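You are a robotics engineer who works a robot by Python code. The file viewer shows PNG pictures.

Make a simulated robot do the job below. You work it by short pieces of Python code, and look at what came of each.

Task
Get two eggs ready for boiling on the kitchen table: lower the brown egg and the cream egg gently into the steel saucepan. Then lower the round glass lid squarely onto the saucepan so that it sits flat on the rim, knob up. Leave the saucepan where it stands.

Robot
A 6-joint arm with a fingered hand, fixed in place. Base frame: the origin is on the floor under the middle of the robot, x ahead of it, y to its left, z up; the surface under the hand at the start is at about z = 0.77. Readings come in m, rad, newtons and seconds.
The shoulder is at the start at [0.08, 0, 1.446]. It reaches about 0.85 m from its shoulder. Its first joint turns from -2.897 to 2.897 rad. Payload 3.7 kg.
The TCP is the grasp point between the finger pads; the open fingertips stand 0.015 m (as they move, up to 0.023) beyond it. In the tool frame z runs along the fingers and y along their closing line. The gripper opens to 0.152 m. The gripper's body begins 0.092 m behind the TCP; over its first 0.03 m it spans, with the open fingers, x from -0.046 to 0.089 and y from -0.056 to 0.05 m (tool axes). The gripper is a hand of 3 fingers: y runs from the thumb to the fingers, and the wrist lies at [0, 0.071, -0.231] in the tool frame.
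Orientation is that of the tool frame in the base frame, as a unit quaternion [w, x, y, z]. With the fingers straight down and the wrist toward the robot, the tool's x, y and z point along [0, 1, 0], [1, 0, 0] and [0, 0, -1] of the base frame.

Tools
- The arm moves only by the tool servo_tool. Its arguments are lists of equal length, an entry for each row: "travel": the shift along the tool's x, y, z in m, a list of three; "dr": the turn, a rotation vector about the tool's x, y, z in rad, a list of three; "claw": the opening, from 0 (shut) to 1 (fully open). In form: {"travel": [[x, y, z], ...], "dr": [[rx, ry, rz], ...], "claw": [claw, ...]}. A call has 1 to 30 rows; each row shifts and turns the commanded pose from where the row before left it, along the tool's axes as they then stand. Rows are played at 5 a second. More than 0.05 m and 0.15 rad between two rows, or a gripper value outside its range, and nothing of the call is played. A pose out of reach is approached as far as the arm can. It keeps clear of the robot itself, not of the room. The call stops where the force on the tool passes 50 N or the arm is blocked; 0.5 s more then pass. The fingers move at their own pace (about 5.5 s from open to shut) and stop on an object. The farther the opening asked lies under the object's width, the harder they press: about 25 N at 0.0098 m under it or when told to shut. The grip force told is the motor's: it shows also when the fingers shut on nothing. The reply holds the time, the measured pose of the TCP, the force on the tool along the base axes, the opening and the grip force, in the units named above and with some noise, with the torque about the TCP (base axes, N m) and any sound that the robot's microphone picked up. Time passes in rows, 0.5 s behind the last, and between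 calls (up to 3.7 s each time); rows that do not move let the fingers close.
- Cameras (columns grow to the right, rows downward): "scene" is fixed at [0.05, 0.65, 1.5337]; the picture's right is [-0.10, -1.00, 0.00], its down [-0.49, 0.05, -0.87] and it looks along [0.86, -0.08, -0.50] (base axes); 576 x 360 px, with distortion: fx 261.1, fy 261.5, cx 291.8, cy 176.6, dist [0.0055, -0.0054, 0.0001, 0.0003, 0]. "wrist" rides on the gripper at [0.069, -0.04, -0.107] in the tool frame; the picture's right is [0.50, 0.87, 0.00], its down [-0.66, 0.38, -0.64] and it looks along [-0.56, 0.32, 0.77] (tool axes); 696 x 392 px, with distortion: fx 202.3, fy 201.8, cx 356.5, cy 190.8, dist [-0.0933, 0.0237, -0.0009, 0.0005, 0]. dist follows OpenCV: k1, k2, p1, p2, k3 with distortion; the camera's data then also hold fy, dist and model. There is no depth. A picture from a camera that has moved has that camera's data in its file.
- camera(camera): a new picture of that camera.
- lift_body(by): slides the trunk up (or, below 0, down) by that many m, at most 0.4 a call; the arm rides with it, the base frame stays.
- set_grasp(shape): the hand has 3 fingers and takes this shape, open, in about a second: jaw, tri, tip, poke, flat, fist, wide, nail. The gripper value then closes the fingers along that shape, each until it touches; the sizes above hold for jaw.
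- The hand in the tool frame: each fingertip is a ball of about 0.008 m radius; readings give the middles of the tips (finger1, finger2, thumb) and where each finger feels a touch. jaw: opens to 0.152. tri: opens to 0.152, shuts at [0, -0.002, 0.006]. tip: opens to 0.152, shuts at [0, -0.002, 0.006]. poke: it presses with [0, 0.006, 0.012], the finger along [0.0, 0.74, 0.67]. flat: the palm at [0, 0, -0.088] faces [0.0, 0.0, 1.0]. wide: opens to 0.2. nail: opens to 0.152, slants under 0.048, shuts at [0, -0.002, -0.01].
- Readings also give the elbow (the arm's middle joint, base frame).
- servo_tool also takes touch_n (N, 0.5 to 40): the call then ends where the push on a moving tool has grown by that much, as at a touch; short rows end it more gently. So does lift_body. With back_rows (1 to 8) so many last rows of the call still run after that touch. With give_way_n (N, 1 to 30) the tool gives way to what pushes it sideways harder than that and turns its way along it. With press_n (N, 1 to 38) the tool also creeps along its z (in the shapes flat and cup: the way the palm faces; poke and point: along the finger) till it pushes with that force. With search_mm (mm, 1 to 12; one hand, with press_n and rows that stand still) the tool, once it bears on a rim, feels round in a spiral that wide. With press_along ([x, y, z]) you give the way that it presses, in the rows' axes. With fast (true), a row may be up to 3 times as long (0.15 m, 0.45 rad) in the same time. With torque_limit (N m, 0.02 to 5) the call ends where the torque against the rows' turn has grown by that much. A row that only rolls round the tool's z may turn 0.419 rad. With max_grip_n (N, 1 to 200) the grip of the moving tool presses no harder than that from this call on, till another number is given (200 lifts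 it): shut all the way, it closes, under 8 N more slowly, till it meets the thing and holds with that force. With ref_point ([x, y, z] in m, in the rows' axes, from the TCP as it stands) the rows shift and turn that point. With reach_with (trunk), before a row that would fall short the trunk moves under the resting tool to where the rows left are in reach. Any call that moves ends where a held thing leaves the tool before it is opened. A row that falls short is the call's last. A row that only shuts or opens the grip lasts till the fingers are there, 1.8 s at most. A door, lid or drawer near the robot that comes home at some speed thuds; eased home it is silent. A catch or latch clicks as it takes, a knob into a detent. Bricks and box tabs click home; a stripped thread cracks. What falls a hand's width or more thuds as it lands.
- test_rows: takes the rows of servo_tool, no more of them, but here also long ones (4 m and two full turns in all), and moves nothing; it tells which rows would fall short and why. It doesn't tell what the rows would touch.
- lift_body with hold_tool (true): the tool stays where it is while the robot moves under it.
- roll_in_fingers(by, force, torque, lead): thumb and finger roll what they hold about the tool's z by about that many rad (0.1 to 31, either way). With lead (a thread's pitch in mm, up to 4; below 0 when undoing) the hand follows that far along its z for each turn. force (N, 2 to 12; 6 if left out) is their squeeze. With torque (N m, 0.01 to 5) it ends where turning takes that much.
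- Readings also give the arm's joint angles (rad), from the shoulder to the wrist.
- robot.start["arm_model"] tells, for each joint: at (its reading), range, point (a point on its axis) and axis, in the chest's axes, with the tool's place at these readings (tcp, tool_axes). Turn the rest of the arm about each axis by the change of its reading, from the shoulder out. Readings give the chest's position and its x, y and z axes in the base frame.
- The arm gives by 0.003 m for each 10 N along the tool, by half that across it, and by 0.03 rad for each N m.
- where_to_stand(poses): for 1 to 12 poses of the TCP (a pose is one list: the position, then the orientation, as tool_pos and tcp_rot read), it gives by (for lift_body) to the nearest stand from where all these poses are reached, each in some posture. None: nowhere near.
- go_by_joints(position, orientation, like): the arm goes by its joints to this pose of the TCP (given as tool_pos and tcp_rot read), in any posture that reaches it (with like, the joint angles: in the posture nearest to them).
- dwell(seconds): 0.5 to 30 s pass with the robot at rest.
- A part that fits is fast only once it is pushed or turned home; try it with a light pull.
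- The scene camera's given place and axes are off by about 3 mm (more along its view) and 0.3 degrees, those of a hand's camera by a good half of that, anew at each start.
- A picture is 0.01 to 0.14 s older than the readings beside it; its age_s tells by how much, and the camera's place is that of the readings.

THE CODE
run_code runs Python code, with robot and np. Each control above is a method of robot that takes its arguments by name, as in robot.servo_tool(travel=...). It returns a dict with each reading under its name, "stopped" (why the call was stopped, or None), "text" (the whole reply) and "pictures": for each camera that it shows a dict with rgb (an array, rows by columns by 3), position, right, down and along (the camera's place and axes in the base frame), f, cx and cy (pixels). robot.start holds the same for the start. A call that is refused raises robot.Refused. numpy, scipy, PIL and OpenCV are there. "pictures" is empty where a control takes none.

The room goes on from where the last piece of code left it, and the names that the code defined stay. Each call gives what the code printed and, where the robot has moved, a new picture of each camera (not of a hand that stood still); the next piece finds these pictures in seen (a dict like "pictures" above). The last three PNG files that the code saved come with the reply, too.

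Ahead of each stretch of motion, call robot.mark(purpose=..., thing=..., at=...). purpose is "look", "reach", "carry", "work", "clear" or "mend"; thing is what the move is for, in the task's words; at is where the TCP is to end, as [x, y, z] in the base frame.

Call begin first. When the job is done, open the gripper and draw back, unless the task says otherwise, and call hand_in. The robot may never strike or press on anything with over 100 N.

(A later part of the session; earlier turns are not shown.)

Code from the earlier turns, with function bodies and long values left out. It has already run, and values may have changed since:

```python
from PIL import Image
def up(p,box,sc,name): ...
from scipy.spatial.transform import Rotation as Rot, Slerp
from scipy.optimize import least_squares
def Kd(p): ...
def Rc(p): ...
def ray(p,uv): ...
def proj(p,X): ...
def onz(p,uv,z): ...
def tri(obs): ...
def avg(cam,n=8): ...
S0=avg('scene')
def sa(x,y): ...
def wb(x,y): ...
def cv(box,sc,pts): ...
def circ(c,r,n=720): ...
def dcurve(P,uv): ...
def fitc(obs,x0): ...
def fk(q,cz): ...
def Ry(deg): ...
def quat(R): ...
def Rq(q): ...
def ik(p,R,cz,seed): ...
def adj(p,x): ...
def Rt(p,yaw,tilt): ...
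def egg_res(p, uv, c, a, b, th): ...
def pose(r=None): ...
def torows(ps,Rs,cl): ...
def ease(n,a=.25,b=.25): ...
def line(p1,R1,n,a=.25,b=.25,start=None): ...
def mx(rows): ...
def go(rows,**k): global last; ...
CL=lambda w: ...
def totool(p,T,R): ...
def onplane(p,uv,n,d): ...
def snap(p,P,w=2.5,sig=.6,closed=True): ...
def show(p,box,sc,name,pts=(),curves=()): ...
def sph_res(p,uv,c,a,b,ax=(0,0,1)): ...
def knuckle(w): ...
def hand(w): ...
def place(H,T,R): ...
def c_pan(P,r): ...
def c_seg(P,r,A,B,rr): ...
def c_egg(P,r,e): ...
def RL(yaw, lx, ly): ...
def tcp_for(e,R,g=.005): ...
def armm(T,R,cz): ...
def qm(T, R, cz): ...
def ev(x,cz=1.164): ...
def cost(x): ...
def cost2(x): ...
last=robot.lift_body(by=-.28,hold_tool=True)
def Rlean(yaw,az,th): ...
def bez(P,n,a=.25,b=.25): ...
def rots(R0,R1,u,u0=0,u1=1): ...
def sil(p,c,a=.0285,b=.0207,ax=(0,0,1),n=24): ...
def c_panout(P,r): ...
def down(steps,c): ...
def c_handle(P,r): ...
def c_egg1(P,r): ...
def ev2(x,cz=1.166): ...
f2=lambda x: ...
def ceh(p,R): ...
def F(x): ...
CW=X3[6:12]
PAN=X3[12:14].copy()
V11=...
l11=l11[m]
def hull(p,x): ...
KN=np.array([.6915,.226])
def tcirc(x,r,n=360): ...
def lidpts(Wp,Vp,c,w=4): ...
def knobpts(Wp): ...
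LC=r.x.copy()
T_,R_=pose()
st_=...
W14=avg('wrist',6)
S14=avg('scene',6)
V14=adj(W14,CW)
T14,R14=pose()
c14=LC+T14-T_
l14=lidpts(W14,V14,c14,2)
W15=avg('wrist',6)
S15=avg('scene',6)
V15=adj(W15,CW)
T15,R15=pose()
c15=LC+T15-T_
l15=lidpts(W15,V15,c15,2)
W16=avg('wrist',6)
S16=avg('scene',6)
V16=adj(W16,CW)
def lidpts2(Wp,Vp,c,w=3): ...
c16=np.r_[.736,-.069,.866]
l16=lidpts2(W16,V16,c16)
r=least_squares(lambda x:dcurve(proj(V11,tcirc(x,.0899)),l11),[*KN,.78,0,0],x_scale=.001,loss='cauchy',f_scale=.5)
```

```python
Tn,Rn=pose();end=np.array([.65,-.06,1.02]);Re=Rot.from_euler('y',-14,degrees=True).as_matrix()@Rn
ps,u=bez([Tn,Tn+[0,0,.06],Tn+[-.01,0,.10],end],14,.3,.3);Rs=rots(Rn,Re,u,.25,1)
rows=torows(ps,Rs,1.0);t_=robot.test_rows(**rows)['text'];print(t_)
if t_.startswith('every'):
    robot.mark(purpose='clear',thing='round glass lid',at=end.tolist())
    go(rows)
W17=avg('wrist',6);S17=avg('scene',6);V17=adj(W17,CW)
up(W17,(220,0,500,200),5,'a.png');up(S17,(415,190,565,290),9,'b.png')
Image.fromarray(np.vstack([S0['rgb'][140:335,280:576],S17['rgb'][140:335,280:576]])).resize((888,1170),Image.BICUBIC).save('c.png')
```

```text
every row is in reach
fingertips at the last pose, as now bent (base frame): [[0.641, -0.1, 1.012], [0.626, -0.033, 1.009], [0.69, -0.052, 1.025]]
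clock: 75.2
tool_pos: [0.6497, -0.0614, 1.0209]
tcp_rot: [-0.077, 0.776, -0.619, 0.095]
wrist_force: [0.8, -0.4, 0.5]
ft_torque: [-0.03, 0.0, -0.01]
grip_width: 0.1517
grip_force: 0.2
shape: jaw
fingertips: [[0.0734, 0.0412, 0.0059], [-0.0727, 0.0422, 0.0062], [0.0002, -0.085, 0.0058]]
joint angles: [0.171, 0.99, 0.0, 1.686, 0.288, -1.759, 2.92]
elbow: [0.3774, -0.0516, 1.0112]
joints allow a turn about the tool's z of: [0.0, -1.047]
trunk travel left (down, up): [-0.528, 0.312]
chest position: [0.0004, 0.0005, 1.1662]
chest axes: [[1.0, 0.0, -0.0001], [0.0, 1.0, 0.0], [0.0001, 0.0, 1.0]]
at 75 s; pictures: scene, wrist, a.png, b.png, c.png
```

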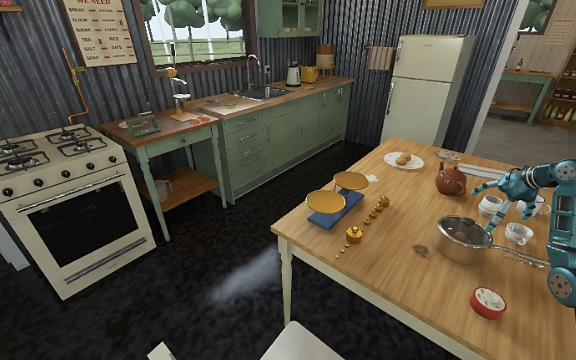

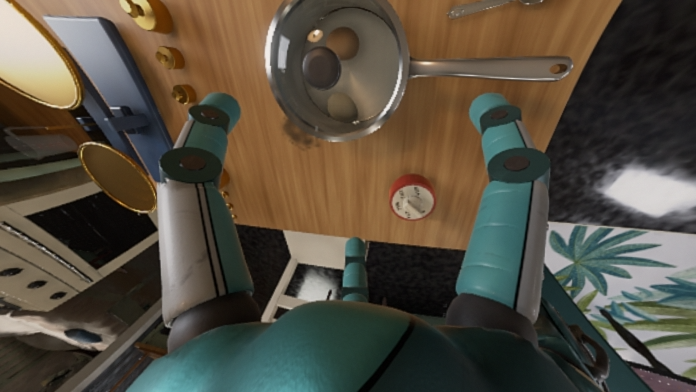

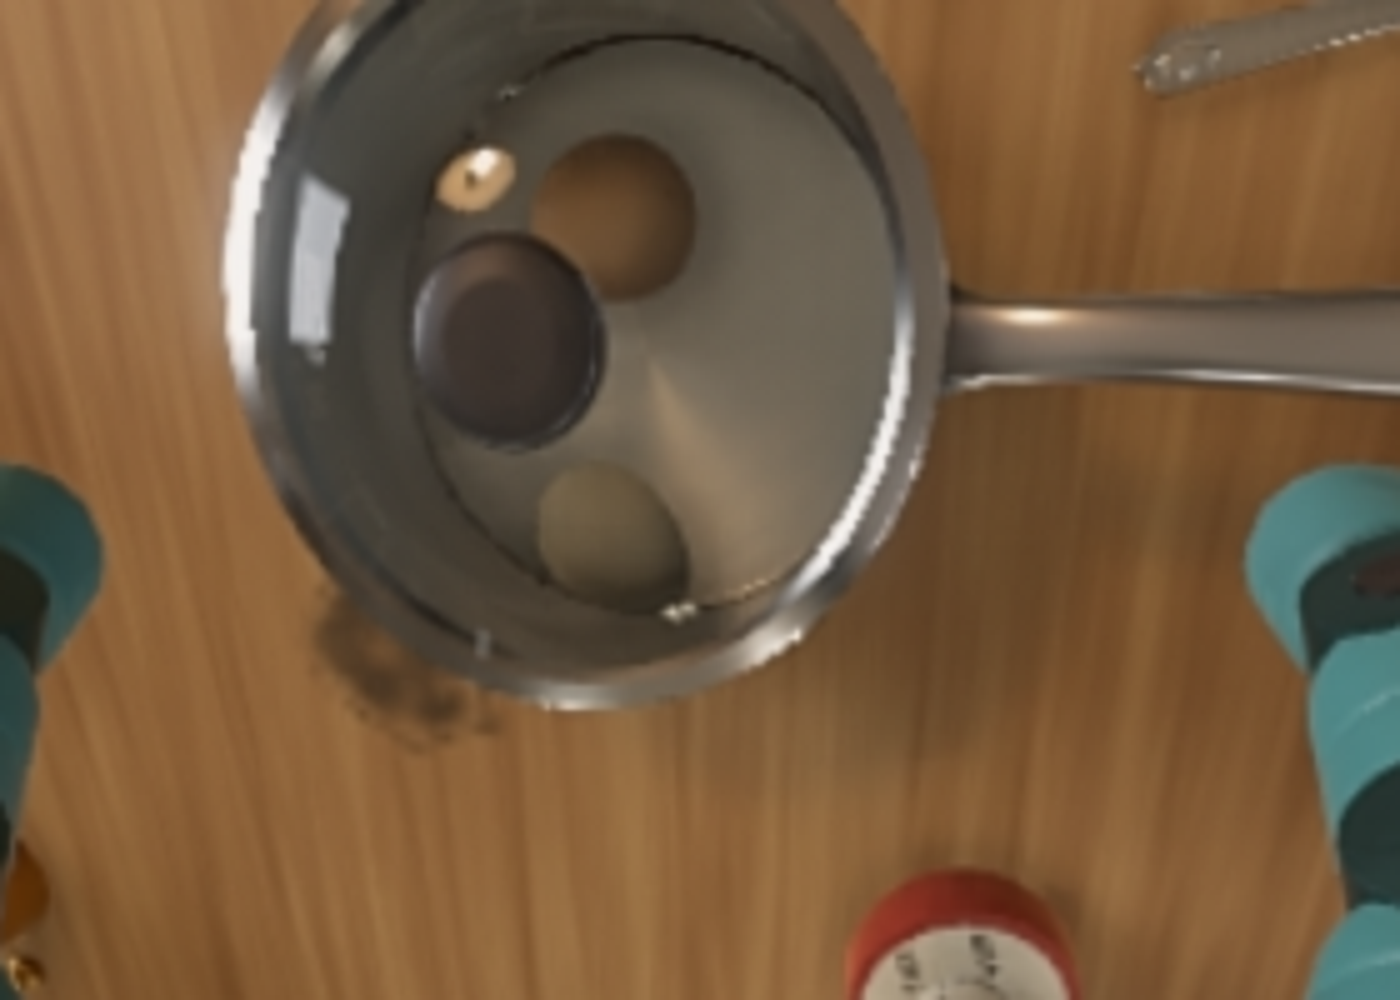

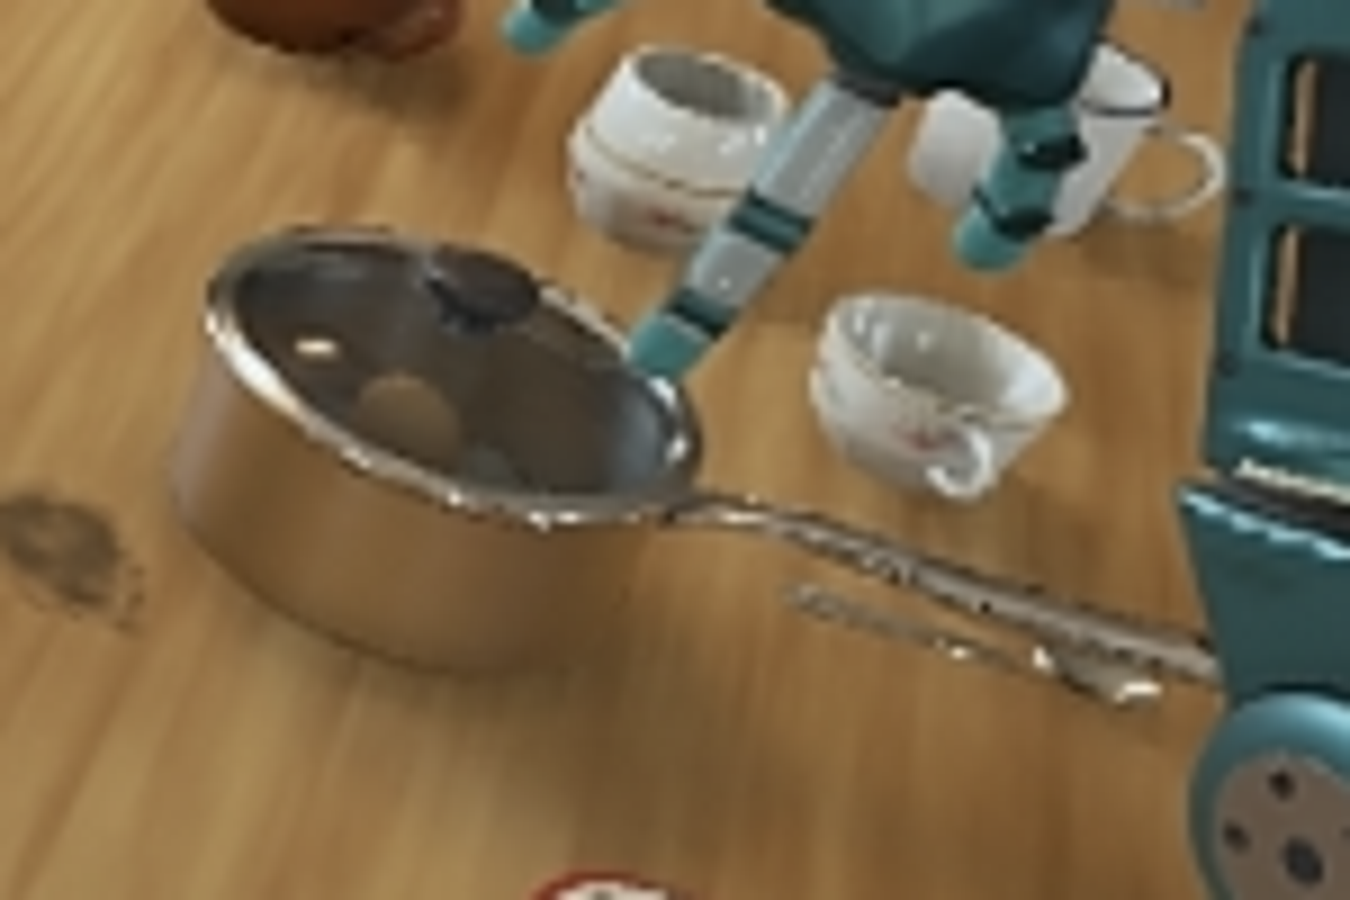

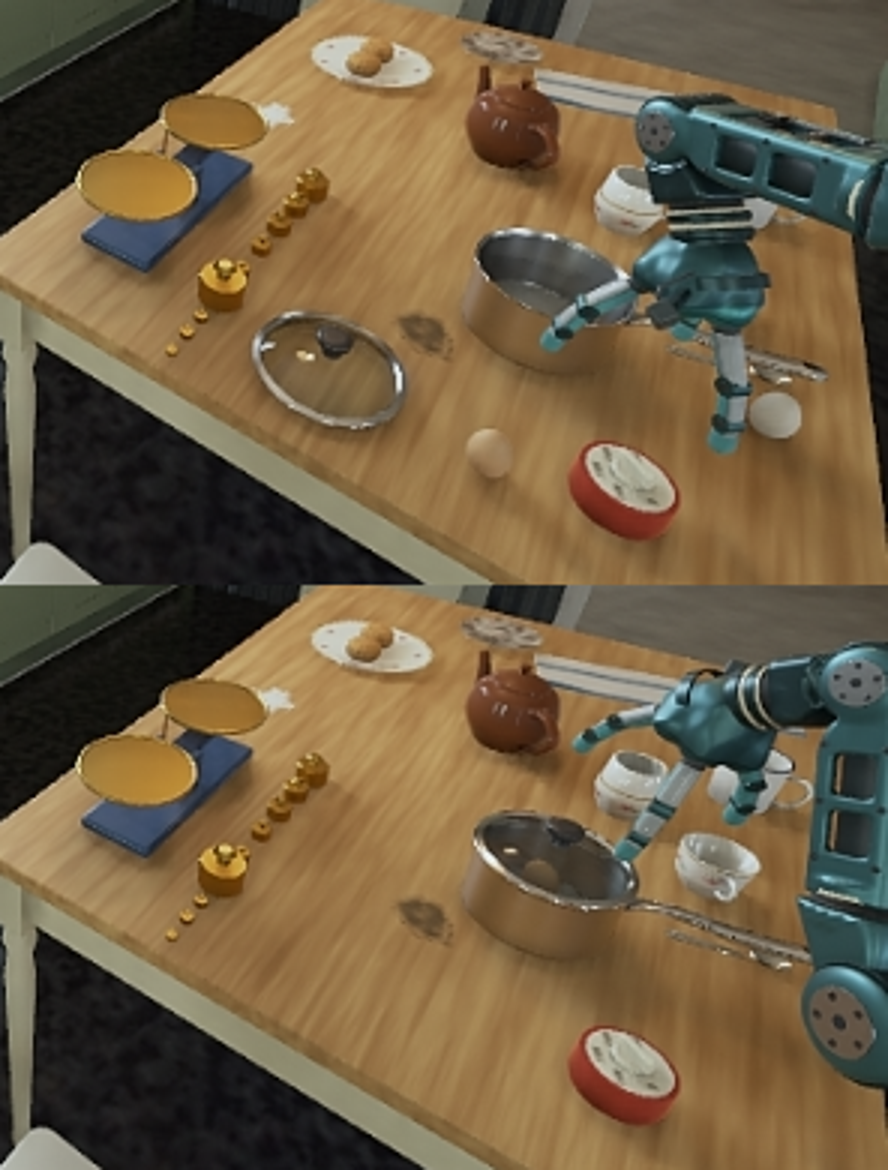

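Request:
hand_in()

```text
Handed in.
```

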